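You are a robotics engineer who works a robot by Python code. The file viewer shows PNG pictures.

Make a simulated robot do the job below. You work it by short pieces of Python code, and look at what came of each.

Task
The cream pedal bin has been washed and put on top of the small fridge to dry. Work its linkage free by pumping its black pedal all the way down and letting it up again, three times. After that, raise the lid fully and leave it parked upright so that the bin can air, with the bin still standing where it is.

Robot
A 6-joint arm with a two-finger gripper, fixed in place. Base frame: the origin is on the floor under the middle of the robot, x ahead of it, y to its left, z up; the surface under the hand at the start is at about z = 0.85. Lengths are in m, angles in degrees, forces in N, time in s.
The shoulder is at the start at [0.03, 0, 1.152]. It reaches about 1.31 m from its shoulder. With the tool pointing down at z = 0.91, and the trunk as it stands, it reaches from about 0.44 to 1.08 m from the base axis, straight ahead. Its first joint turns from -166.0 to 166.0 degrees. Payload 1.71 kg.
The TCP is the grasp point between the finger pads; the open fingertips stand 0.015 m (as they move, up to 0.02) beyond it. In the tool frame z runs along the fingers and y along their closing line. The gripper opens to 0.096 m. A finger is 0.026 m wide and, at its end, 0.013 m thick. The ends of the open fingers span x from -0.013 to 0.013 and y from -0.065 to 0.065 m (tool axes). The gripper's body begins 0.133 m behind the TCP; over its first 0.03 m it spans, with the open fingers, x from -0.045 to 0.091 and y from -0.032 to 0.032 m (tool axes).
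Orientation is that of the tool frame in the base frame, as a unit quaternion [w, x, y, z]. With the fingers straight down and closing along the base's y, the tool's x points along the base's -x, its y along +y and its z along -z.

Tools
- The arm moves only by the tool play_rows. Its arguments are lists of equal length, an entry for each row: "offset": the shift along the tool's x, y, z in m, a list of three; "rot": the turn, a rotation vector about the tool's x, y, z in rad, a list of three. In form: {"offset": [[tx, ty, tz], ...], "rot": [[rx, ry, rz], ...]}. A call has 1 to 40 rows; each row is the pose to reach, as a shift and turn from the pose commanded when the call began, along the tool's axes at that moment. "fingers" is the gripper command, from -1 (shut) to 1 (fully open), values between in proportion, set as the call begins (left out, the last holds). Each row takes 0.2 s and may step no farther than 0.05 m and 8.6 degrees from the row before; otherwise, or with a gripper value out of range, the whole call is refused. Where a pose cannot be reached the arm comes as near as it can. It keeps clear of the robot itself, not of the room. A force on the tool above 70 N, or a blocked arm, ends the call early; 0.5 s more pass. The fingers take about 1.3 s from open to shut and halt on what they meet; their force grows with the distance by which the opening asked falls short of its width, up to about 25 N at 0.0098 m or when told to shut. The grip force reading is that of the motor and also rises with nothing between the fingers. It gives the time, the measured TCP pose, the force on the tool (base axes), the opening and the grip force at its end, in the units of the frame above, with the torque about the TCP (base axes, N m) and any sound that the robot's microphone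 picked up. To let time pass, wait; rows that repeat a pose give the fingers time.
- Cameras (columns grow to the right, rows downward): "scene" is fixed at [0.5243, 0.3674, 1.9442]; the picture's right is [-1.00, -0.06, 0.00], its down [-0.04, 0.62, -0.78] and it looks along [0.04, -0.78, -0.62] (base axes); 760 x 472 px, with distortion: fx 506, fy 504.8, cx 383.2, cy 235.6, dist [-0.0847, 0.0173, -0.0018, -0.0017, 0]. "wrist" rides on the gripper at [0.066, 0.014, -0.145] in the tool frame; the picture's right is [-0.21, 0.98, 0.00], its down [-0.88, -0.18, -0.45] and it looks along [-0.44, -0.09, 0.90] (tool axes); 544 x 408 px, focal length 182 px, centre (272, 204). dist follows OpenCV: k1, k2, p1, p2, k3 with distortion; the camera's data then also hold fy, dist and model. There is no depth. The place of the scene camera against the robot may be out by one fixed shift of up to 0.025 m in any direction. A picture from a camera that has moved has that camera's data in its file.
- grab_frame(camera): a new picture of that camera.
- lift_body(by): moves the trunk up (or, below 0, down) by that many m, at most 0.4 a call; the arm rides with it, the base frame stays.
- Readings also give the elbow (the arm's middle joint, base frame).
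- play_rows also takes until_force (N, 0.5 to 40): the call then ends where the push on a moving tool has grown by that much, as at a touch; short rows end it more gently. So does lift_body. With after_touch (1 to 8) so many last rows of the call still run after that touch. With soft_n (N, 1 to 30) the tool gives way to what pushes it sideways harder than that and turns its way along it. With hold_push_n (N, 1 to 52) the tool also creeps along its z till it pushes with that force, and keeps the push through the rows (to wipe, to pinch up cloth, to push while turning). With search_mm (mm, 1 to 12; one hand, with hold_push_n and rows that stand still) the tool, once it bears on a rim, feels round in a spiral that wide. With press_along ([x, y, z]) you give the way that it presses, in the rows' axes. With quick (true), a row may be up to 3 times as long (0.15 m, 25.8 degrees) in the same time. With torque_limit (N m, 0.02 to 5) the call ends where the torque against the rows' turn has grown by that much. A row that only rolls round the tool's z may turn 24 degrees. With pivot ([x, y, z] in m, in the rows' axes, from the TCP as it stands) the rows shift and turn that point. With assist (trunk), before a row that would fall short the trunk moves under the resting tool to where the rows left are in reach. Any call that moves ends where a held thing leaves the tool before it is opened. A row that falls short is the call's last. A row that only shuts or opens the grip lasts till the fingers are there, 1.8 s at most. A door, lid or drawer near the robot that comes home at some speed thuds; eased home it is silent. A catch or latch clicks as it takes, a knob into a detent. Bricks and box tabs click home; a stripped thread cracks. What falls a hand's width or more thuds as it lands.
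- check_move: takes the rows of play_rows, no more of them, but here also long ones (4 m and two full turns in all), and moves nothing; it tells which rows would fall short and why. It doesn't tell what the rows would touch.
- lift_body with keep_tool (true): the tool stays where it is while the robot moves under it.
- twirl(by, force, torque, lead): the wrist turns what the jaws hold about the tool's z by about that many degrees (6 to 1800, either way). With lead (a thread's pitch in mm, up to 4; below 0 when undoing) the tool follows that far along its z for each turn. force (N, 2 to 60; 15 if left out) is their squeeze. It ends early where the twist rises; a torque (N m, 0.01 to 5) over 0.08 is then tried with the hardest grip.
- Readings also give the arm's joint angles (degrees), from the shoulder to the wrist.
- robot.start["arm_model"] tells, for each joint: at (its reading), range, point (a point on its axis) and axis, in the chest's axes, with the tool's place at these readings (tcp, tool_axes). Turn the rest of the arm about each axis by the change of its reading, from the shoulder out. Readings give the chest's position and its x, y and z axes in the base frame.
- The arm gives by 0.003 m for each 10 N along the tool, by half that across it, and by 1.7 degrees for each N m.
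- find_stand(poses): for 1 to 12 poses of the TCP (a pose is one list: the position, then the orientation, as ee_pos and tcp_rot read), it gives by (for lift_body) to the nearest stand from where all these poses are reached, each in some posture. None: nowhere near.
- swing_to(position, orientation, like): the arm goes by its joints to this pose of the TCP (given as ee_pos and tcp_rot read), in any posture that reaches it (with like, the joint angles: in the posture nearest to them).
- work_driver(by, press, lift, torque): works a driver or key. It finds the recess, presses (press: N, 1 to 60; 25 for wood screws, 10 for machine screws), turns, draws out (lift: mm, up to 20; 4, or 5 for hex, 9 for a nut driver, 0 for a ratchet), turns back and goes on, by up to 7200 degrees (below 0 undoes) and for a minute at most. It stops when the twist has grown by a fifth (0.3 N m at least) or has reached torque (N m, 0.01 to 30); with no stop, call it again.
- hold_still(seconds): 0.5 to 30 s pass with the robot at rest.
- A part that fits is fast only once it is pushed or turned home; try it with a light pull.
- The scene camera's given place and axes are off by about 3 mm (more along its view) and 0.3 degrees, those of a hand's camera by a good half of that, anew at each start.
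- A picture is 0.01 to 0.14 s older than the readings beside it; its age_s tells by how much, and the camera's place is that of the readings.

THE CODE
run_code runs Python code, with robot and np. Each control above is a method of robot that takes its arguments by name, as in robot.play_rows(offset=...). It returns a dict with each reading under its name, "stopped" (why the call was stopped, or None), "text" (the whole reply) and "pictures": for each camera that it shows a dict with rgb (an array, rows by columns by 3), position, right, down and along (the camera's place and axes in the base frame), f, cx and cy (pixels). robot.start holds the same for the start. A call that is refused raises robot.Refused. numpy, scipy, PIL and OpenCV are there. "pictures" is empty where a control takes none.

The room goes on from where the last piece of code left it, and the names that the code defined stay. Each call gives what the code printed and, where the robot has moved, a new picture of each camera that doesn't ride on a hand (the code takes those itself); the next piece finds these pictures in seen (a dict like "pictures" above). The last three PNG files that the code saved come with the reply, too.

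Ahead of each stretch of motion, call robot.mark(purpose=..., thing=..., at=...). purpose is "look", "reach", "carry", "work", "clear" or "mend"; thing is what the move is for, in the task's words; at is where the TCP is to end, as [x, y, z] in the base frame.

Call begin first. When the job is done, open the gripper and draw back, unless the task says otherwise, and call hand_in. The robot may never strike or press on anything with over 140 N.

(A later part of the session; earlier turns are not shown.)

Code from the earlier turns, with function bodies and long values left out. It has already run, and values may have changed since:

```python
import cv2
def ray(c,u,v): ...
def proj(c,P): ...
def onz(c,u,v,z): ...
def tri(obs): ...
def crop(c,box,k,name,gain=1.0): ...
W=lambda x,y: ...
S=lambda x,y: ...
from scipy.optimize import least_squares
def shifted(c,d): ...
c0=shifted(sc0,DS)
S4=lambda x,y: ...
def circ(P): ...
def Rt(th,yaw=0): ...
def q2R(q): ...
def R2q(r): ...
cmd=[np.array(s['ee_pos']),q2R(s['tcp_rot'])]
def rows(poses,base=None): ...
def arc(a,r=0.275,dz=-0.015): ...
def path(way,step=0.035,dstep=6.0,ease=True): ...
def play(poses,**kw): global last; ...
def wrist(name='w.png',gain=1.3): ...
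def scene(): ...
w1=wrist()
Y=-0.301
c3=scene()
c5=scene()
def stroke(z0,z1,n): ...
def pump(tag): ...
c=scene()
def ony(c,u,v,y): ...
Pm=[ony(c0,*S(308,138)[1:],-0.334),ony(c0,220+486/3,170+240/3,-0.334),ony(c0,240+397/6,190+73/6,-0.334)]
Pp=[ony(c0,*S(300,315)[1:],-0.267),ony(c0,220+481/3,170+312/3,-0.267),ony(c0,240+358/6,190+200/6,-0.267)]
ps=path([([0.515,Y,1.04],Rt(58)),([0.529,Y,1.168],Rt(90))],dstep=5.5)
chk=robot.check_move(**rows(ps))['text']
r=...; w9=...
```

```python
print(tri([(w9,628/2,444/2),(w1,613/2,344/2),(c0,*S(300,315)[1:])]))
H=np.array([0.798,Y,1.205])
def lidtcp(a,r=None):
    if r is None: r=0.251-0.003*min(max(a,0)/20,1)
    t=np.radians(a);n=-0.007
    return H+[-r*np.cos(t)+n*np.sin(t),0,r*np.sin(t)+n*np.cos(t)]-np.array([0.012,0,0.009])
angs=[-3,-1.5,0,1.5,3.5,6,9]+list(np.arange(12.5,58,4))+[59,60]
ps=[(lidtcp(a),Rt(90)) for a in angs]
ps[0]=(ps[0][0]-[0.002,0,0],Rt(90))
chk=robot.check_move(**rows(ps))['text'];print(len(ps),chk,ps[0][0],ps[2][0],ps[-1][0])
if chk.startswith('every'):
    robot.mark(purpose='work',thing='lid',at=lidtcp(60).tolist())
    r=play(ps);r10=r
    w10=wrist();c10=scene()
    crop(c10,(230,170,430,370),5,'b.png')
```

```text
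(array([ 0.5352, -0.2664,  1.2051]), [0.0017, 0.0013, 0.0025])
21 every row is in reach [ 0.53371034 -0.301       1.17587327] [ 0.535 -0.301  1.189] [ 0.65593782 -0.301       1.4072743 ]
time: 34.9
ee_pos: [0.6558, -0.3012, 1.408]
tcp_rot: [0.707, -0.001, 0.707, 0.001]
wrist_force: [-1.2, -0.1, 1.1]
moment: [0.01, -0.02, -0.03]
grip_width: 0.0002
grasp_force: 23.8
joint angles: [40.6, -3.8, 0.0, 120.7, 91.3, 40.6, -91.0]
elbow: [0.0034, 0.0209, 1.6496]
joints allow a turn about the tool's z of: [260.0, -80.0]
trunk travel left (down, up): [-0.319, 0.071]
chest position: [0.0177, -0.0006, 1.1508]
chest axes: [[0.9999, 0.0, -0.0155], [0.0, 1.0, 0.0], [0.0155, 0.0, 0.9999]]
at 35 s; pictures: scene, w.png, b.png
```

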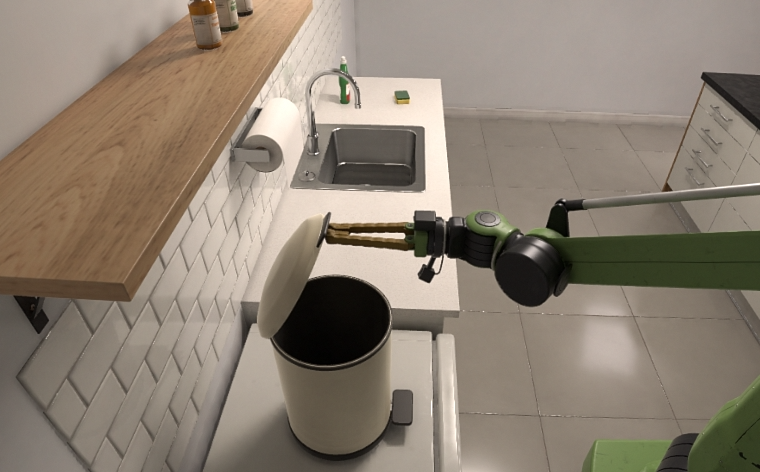

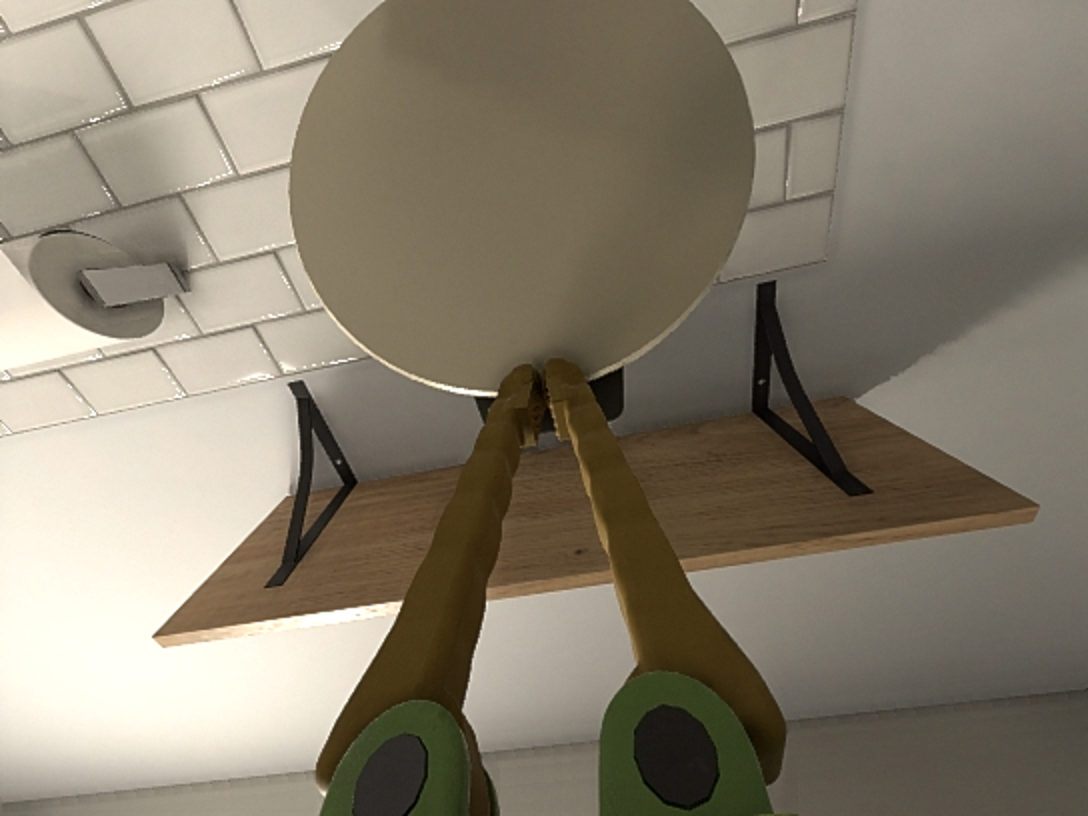

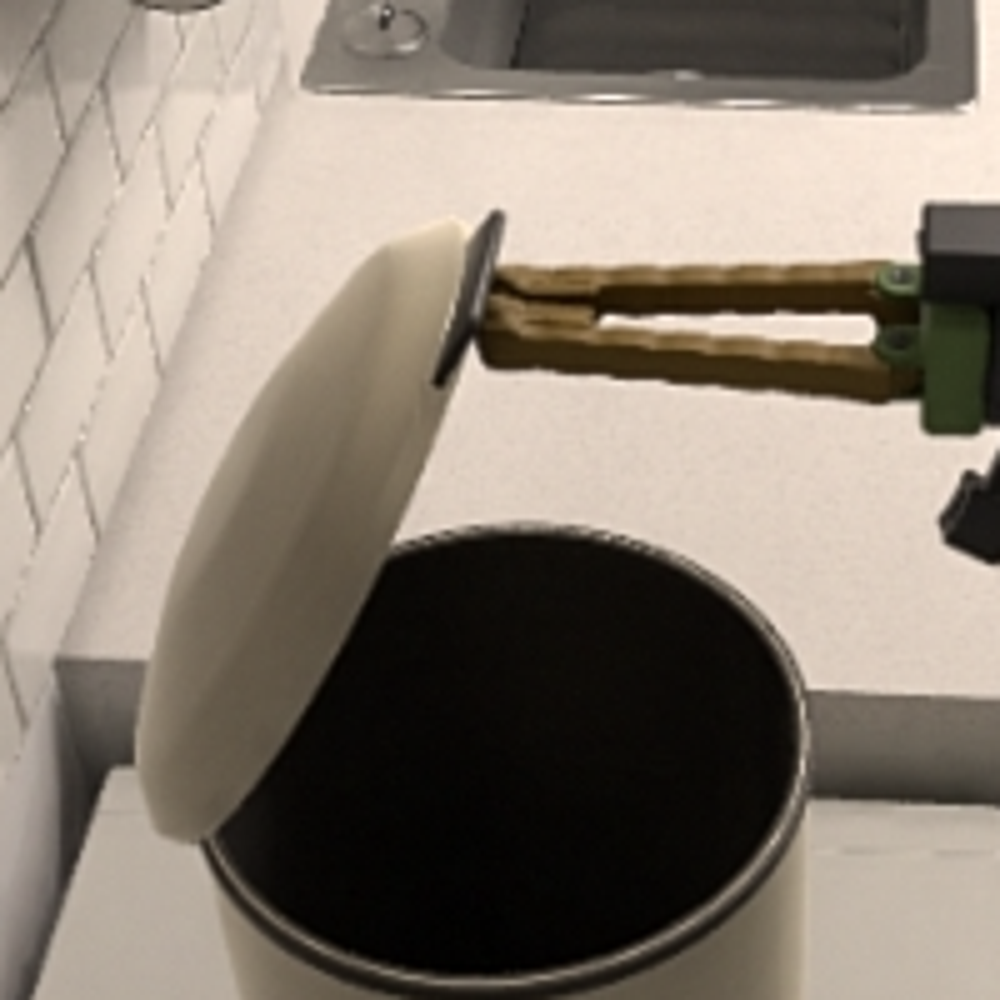

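```python
angs=[61.5,64,67.5,71,74.5,78,81,83.5,85.5,87]
ps=[(lidtcp(a),Rt(90)) for a in angs]
robot.mark(purpose='work',thing='lid',at=lidtcp(87).tolist())
r=play(ps);r11=r
w11=wrist();c11=scene()
crop(c11,(200,170,400,370),5,'b.png')
def tabpx(a):
    t=np.radians(a);return proj(c0,[[0.798-0.263*np.cos(t),y,1.205+0.263*np.sin(t)] for y in(-0.334,-0.267)])
for a in (85,90,95,100,105,110): print(a,((tabpx(a)-[200,170])*5).round().tolist())
```

```text
time: 37.4
ee_pos: [0.7649, -0.2995, 1.4443]
tcp_rot: [0.706, 0.0, 0.708, 0.002]
wrist_force: [-0.3, -0.6, -0.5]
moment: [0.01, 0.0, 0.05]
grip_width: 0.0002
grasp_force: 23.4
joint angles: [33.1, 3.9, 0.0, 115.4, 91.6, 33.2, -91.3]
elbow: [0.0552, -0.0185, 1.6477]
joints allow a turn about the tool's z of: [260.0, -80.0]
trunk travel left (down, up): [-0.319, 0.071]
chest position: [0.0178, -0.0006, 1.1508]
chest axes: [[0.9999, 0.0, -0.0155], [0.0, 1.0, 0.0], [0.0155, 0.0, 0.9999]]
85 [[333.0, 112.0], [284.0, 228.0]]
90 [[267.0, 108.0], [213.0, 224.0]]
95 [[202.0, 108.0], [144.0, 224.0]]
100 [[139.0, 114.0], [77.0, 229.0]]
105 [[78.0, 124.0], [13.0, 239.0]]
110 [[21.0, 138.0], [-46.0, 254.0]]
at 37 s; pictures: scene, w.png, b.png
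```

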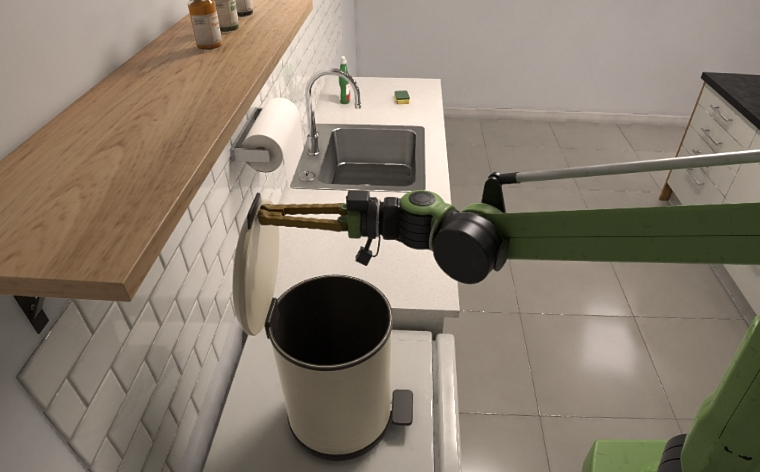

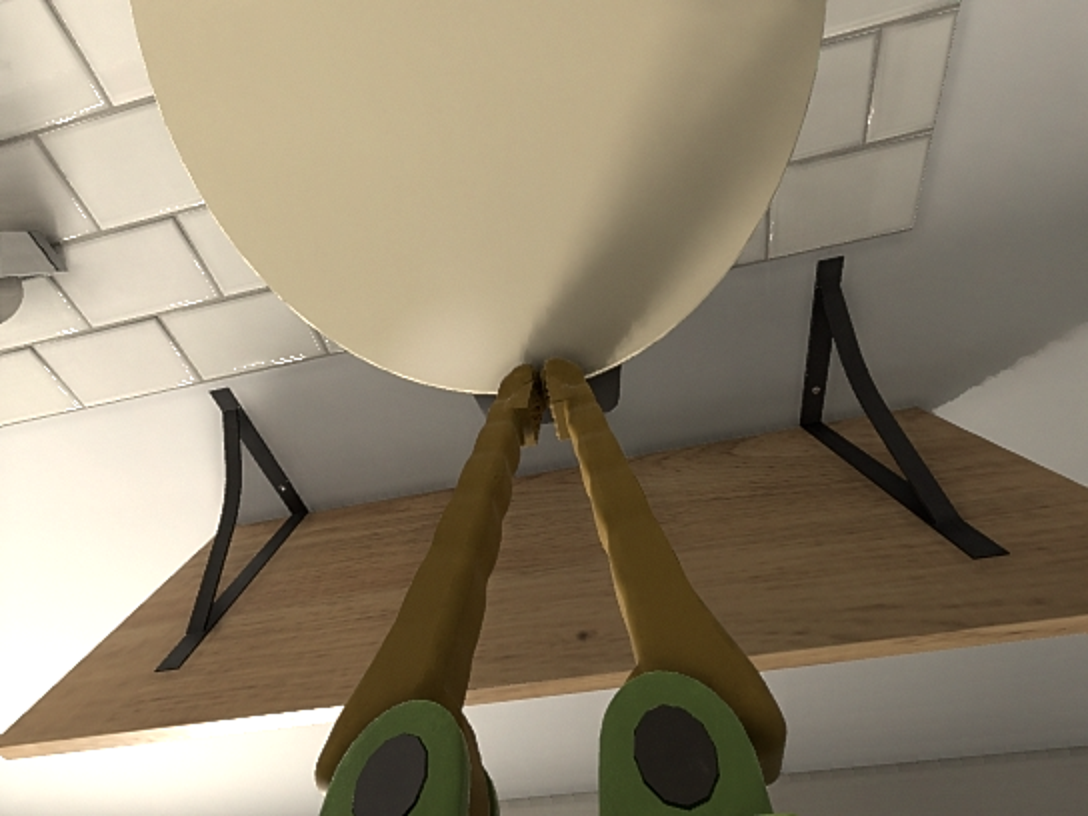

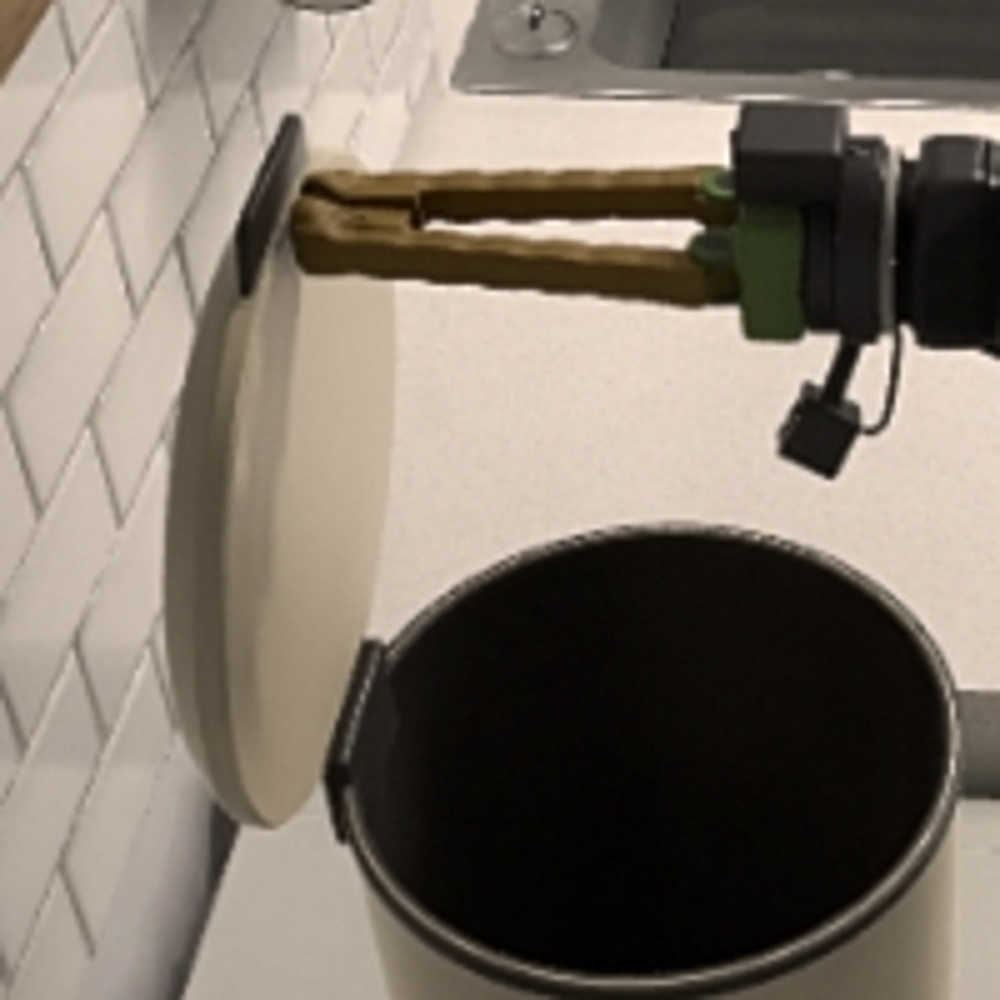

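```python
ps=[(lidtcp(a),Rt(90)) for a in np.linspace(87.8,95,10)]
robot.mark(purpose='work',thing='lid',at=lidtcp(95).tolist())
r=play(ps,until_force=2.0);r12=r
w12=wrist();c12=scene()
crop(c12,(200,170,400,370),5,'b.png')
```

```text
time: 40.3
ee_pos: [0.8001, -0.3007, 1.4431]
tcp_rot: [0.707, 0.001, 0.707, 0.0]
wrist_force: [-0.4, 0.4, 1.2]
moment: [0.04, -0.03, 0.01]
grip_width: 0.0002
grasp_force: 23.2
joint angles: [31.3, 7.1, 0.0, 114.8, 91.6, 31.4, -91.3]
elbow: [0.0816, -0.0346, 1.6452]
joints allow a turn about the tool's z of: [260.0, -80.0]
trunk travel left (down, up): [-0.319, 0.071]
chest position: [0.0179, -0.0006, 1.1508]
chest axes: [[0.9999, 0.0, -0.0157], [0.0, 1.0, 0.0], [0.0157, 0.0, 0.9999]]
stopped in row 10: the force on the tool changed by as much as was asked; the commanded pose now lies on the row's line, as far along as the tool got
at 40 s; pictures: scene, w.png, b.png
```

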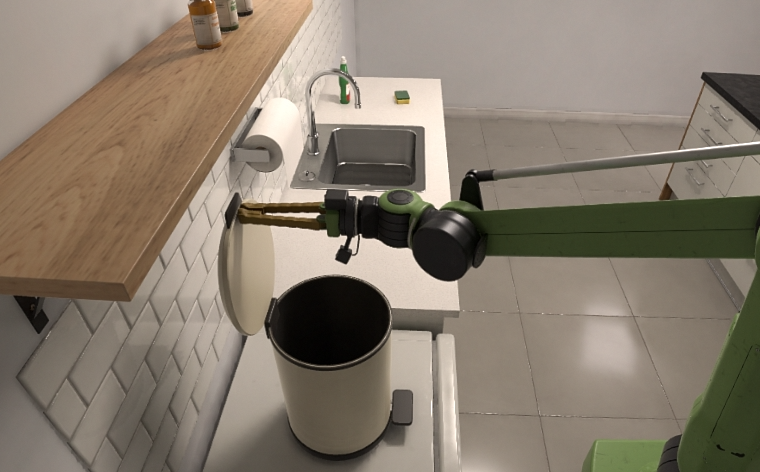

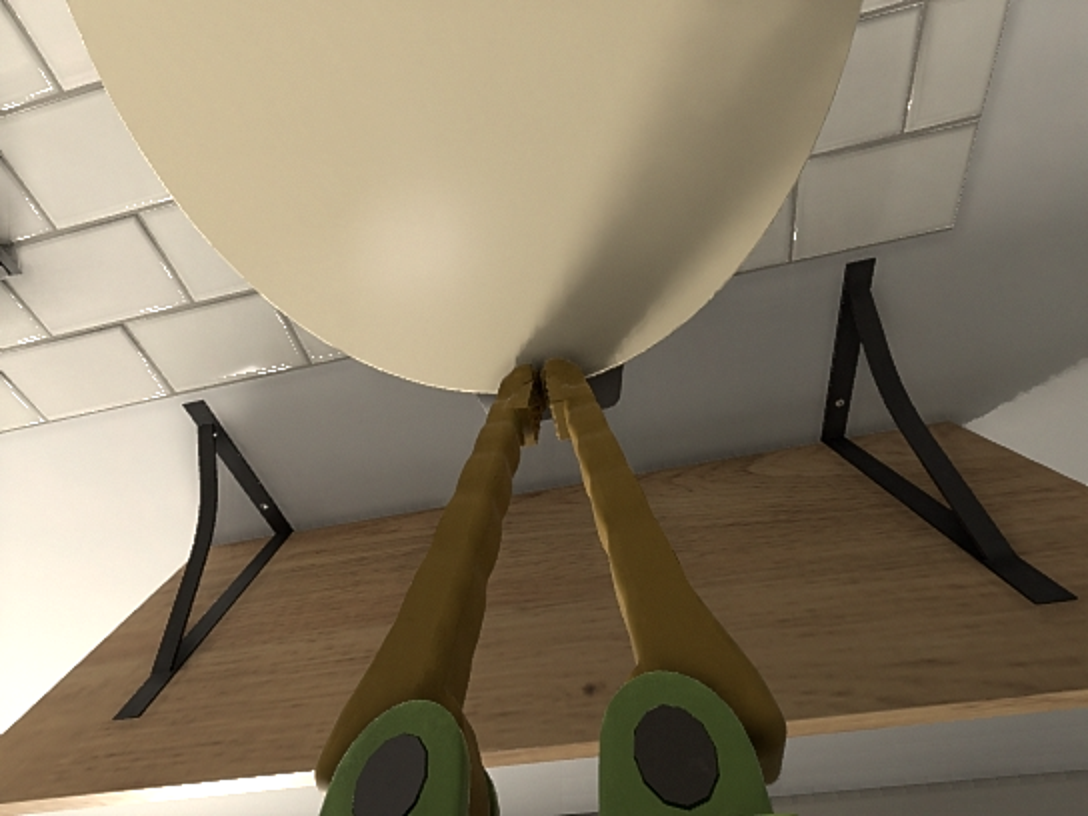

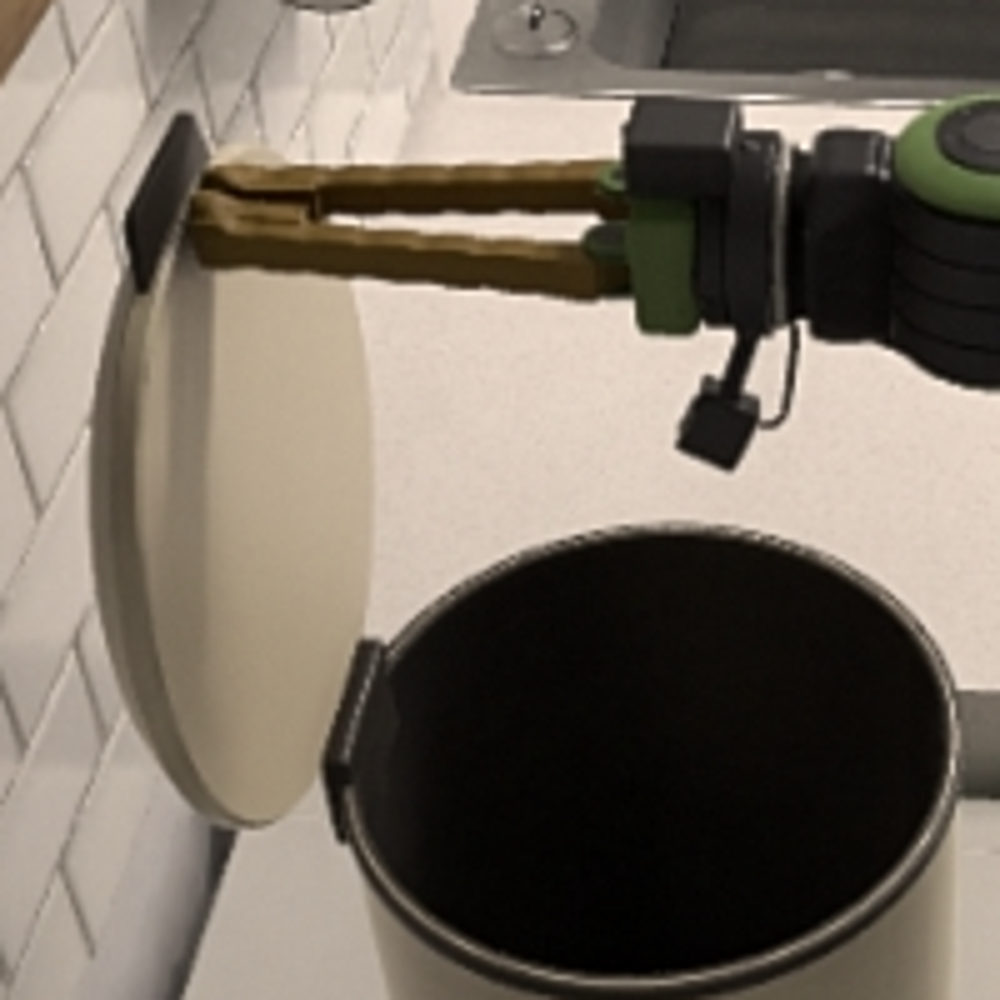

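```python
def shiftof(a,b,box):
    x0,y0,x1,y1=box
    A=cv2.cvtColor(a['rgb'],cv2.COLOR_RGB2GRAY)[y0:y1,x0:x1].astype(np.float32);B=cv2.cvtColor(b['rgb'],cv2.COLOR_RGB2GRAY)[y0:y1,x0:x1].astype(np.float32)
    M=np.eye(2,3,dtype=np.float32);_,M=cv2.findTransformECC(A,B,M,cv2.MOTION_TRANSLATION);return M[:,2].round(2)
print('rim',shiftof(c11,c12,(285,270,400,380)),'base',shiftof(c0,c12,(280,400,420,470)))
cmd[:]=[lidtcp(95),Rt(90)]
ps=[(lidtcp(a),Rt(90)) for a in np.linspace(95.3,96.8,6)]
robot.mark(purpose='work',thing='lid',at=lidtcp(96).tolist())
r=play(ps,until_force=2.5);r13=r
w13=wrist();c13=scene()
crop(c13,(200,170,400,370),5,'b.png')
print('rim',shiftof(c11,c13,(285,270,400,380)),'base',shiftof(c0,c13,(280,400,420,470)),'lid',shiftof(c12,c13,(215,188,238,235)))
```

```text
rim [-0.02 -0.  ] base [-0.05 -0.01]
time: 41.4
ee_pos: [0.8001, -0.3004, 1.4428]
tcp_rot: [0.707, 0.001, 0.707, 0.0]
wrist_force: [-1.5, -0.6, 0.9]
moment: [0.0, -0.02, -0.01]
grip_width: 0.0002
grasp_force: 19.7
joint angles: [31.3, 7.2, 0.0, 114.9, 91.6, 31.3, -91.4]
elbow: [0.0816, -0.0346, 1.6452]
joints allow a turn about the tool's z of: [260.0, -80.0]
trunk travel left (down, up): [-0.319, 0.071]
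chest position: [0.0177, -0.0007, 1.1508]
chest axes: [[0.9999, 0.0, -0.0155], [0.0, 1.0, 0.0], [0.0155, 0.0, 0.9999]]
stopped in row 3: the force on the tool changed by as much as was asked; the commanded pose now lies on the row's line, as far along as the tool got
rim [-0.02  0.01] base [-0.07  0.  ] lid [-0.02 -0.02]
at 41 s; pictures: scene, w.png, b.png
```

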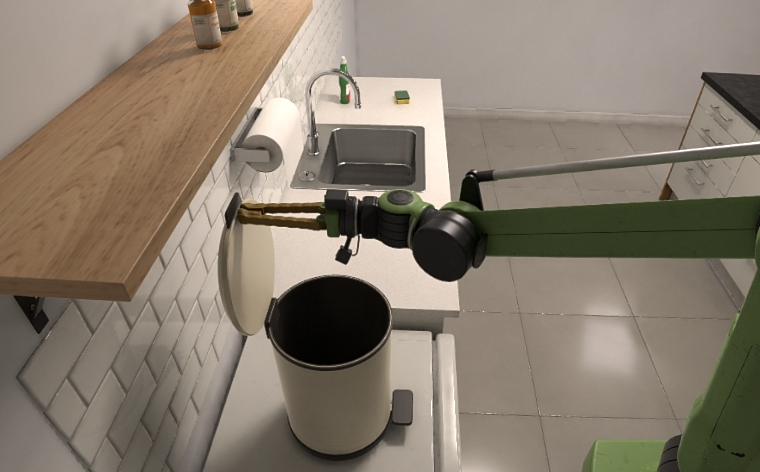

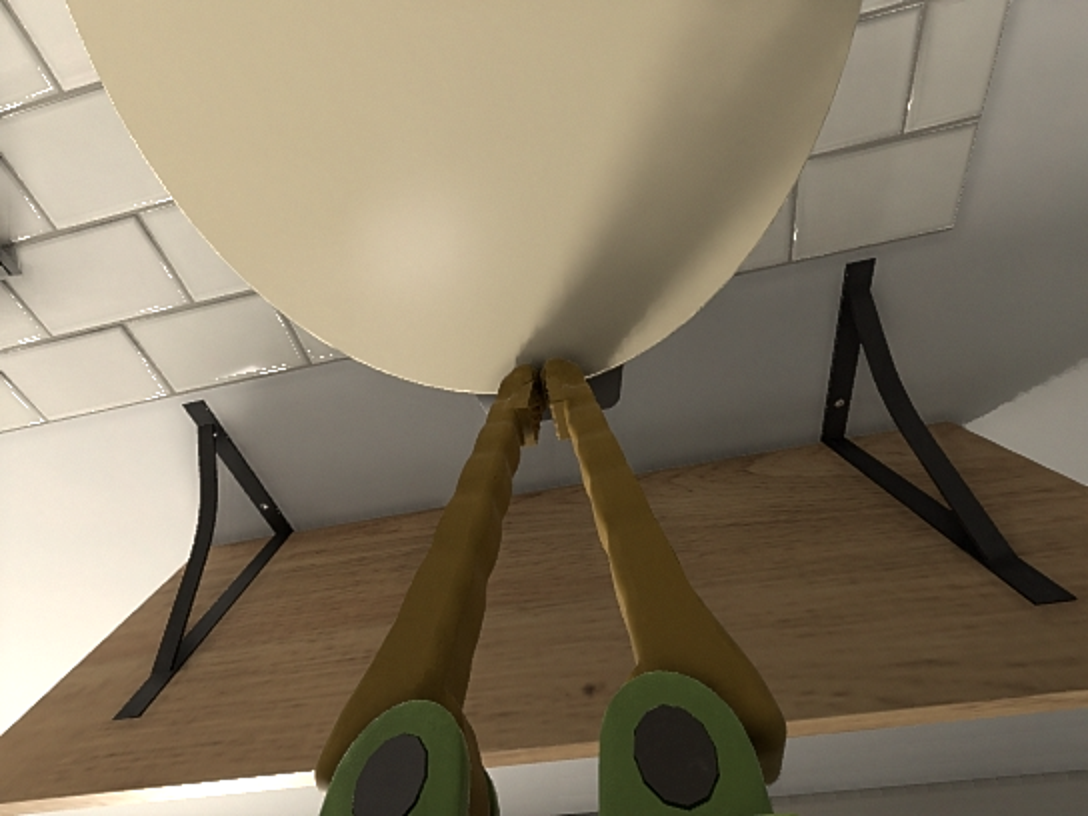

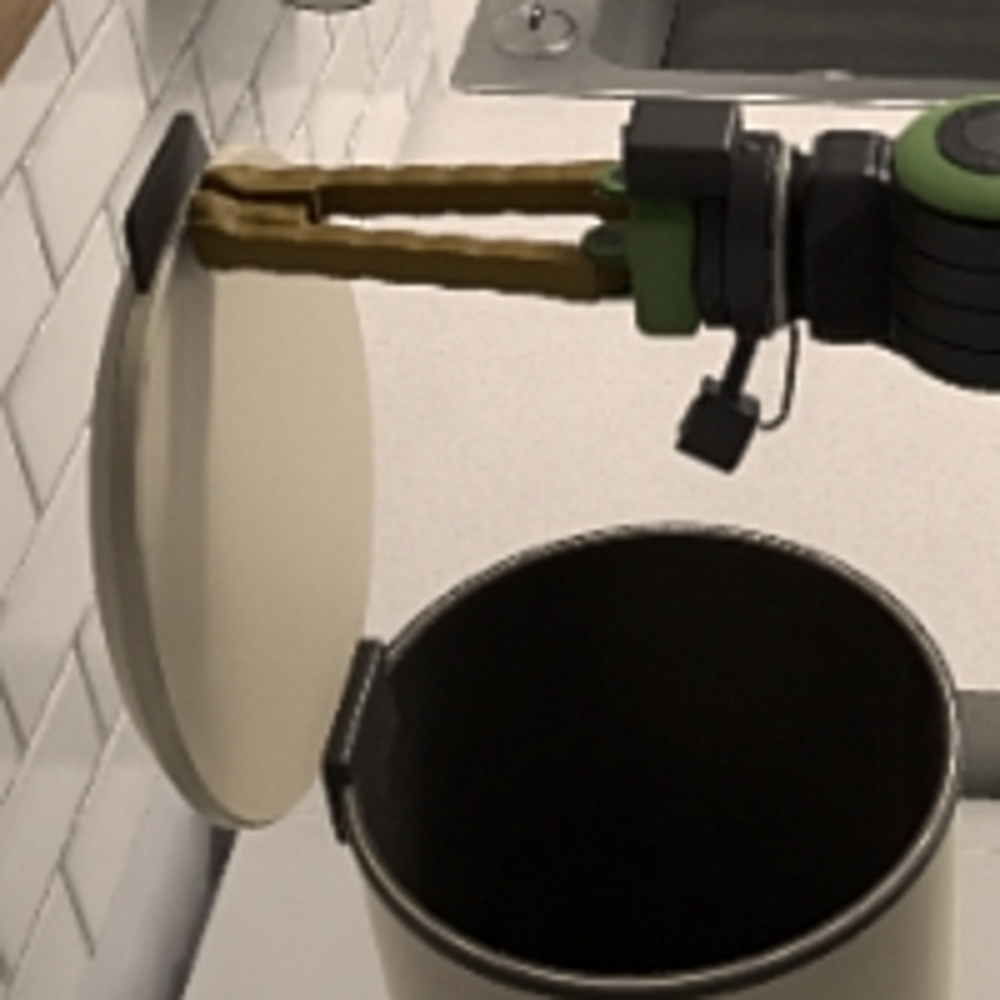

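```python
robot.mark(purpose='clear',thing='lid',at=[0.52,Y,1.47])
r=play([([x,Y,1.443],Rt(90)) for x in (0.797,0.789,0.775)])
c14=scene();d=shiftof(c13,c14,(215,225,245,330));print('lid',d)
if np.abs(d).max()<1.5:
    ps=path([([0.52,Y,1.47],Rt(90))])
    chk=robot.check_move(**rows(ps))['text'];print(chk)
    if chk.startswith('every'):
        r=play(ps,fingers=1)
w15=wrist();c15=scene()
crop(c15,(200,170,460,472),3,'b.png')
print('base',shiftof(c0,c15,(280,400,420,470)),'lid',shiftof(c13,c15,(215,225,245,330)))
```

```text
time: 42.4
ee_pos: [0.777, -0.3031, 1.4447]
tcp_rot: [0.706, 0.0, 0.708, 0.001]
wrist_force: [0.3, -0.3, 0.1]
moment: [0.0, 0.03, 0.01]
grip_width: 0.0002
grasp_force: 23.3
joint angles: [32.7, 4.8, 0.0, 115.1, 91.5, 32.7, -91.3]
elbow: [0.0665, -0.0226, 1.6489]
joints allow a turn about the tool's z of: [260.0, -80.0]
trunk travel left (down, up): [-0.319, 0.071]
chest position: [0.0182, -0.0007, 1.1508]
chest axes: [[0.9999, 0.0, -0.0159], [0.0, 1.0, 0.0], [0.0159, 0.0, 0.9999]]
lid [-0.04  0.26]
would fall short: row 8, 9, 10 (row 8: the arm would meet the robot's body; short by 0.004 m and 0.0 degrees; no clear posture reaches the last pose from here; it does with the tool turned by [0.0, 0.0, -15.0] degrees about the base axes; with assist the robot looks for a place from which the rows are in reach)
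base [-0.08  0.  ] lid [-0.05  0.27]
at 42 s; pictures: scene, w.png, b.png
```

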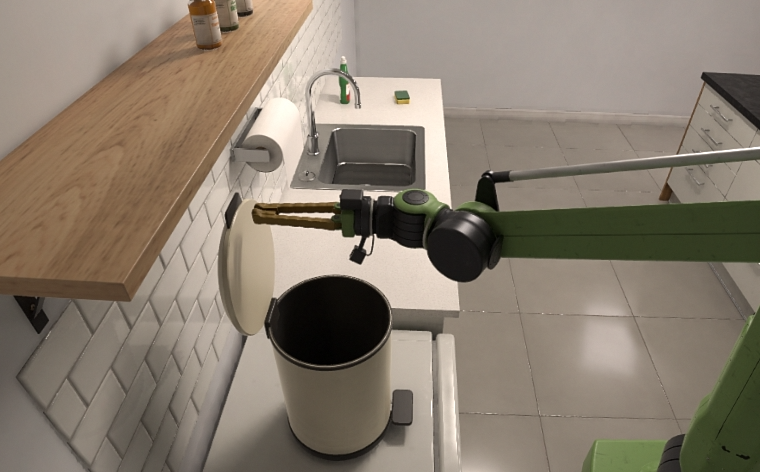

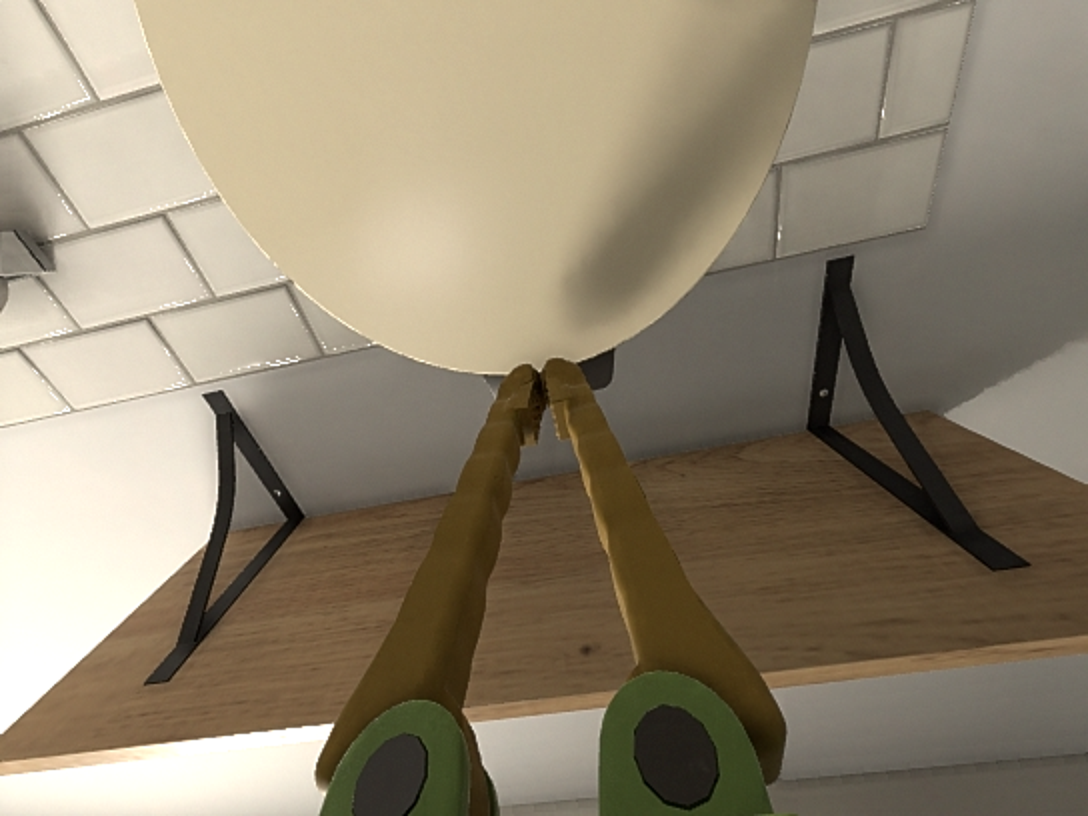

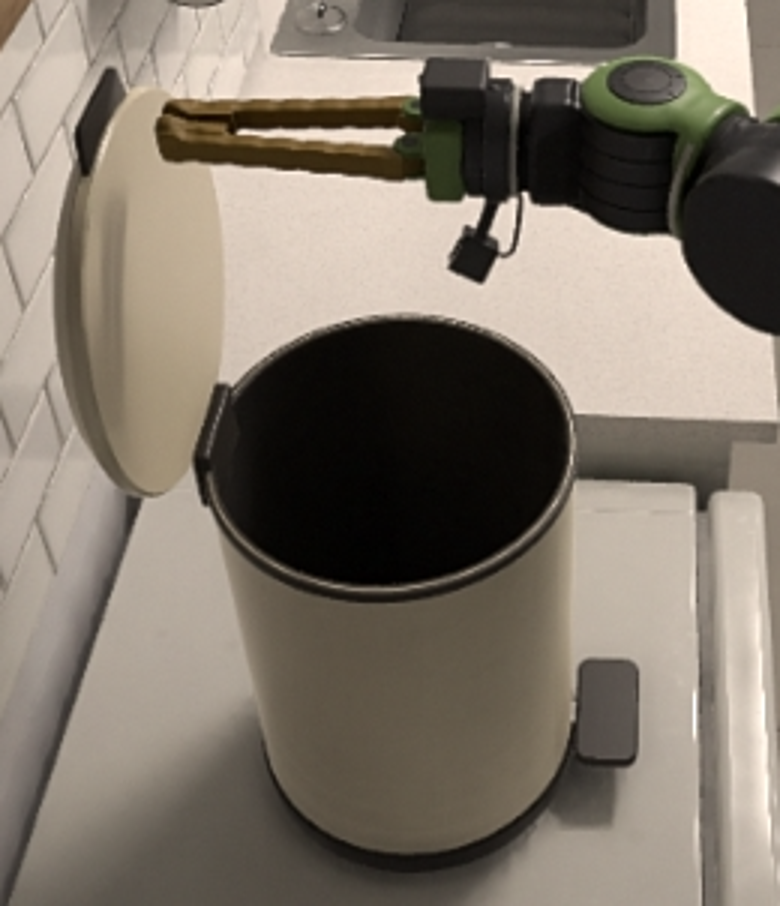

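```python
ps=path([([0.60,-0.32,1.47],Rt(90))])
chk=robot.check_move(**rows(ps))['text'];print(chk)
if chk.startswith('every'):
    robot.mark(purpose='clear',thing='lid',at=[0.60,-0.32,1.47])
    r=play(ps,fingers=1)
w16=wrist();c16=scene()
crop(c16,(200,170,460,472),3,'b.png')
print('base',shiftof(c0,c16,(280,400,420,470)),'tab',shiftof(c15,c16,(215,188,242,232)))
```

```text
every row is in reach
time: 44.5
ee_pos: [0.6011, -0.3218, 1.4698]
tcp_rot: [0.708, -0.001, 0.706, 0.001]
wrist_force: [-0.6, -0.2, -0.4]
moment: [0.01, 0.0, -0.04]
grip_width: 0.096
grasp_force: 0.1
joint angles: [47.4, -10.8, 0.0, 111.1, 91.4, 47.5, -90.9]
elbow: [-0.0357, 0.0683, 1.6443]
joints allow a turn about the tool's z of: [260.0, -80.0]
trunk travel left (down, up): [-0.319, 0.071]
chest position: [0.018, -0.0007, 1.1507]
chest axes: [[0.9999, 0.0, -0.0157], [0.0, 1.0, 0.0001], [0.0157, -0.0001, 0.9999]]
base [-0.08  0.  ] tab [-0.01 -0.01]
at 44 s; pictures: scene, w.png, b.png
```

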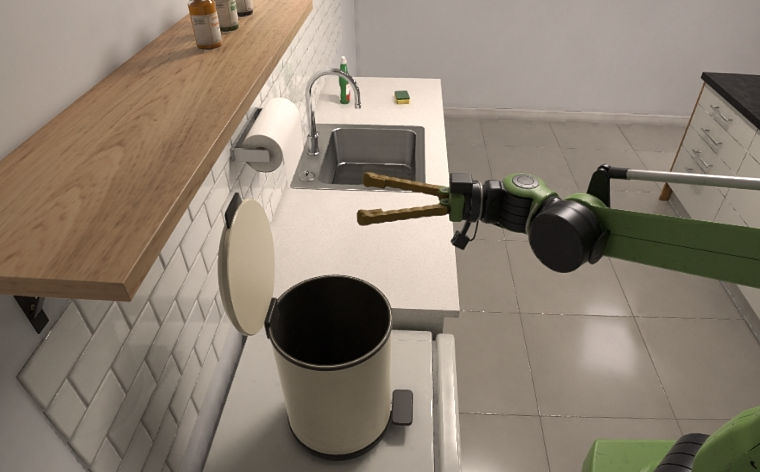

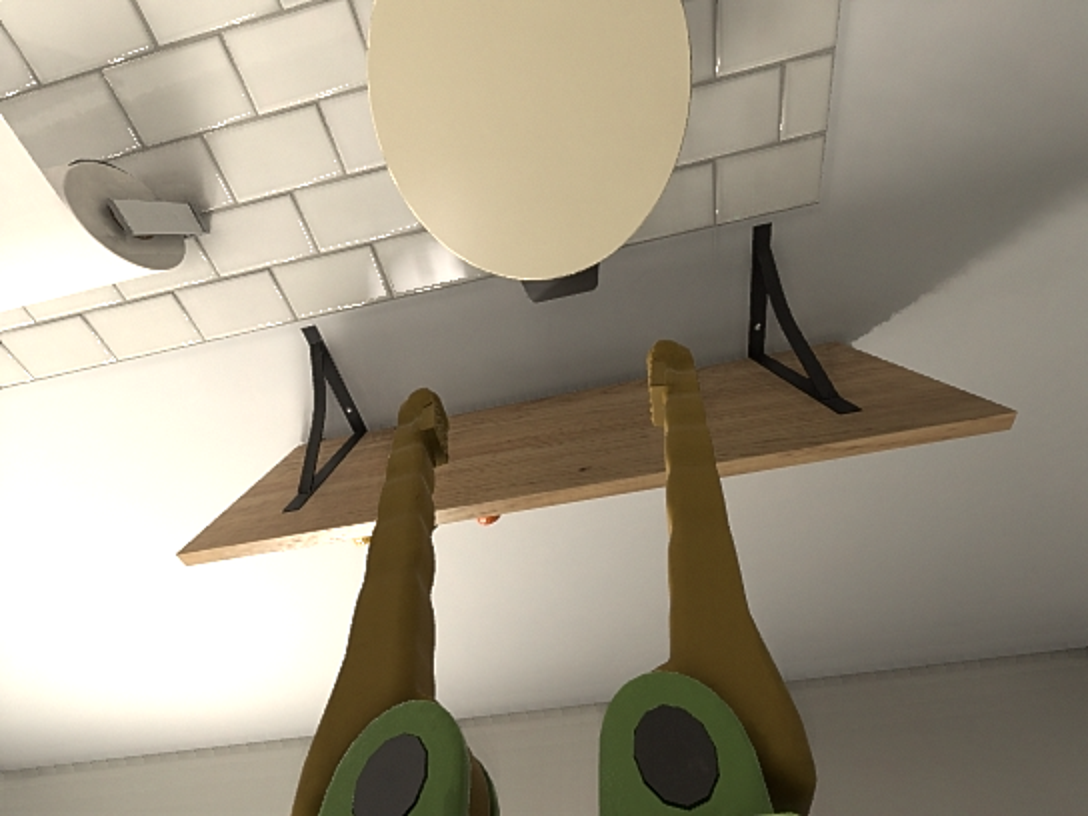

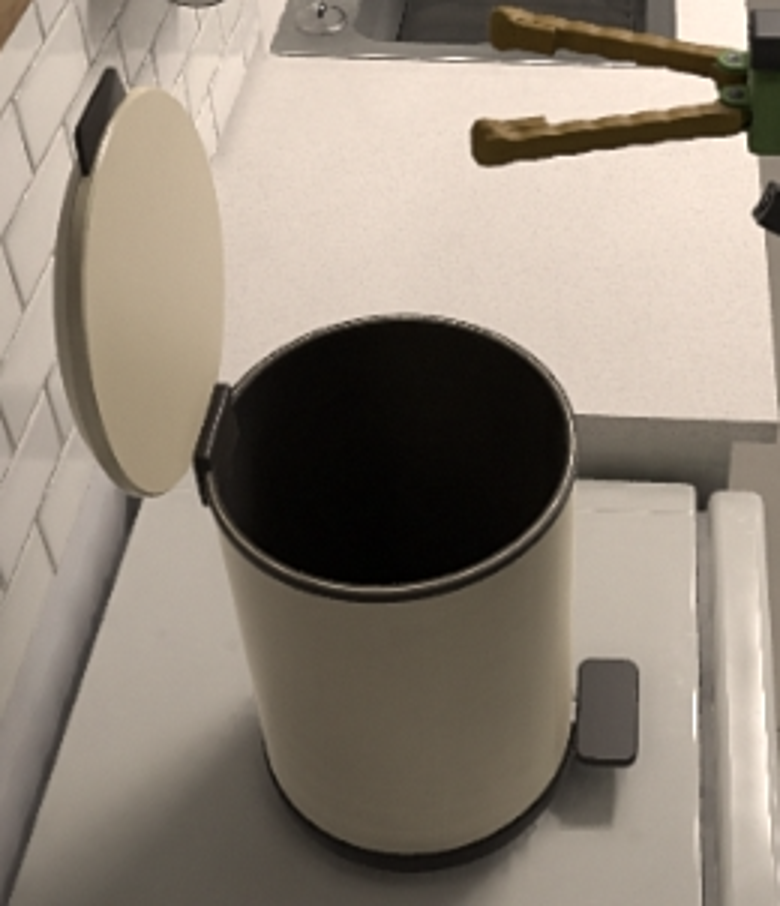

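Request:
hand_in()

```text
Handed in.
```

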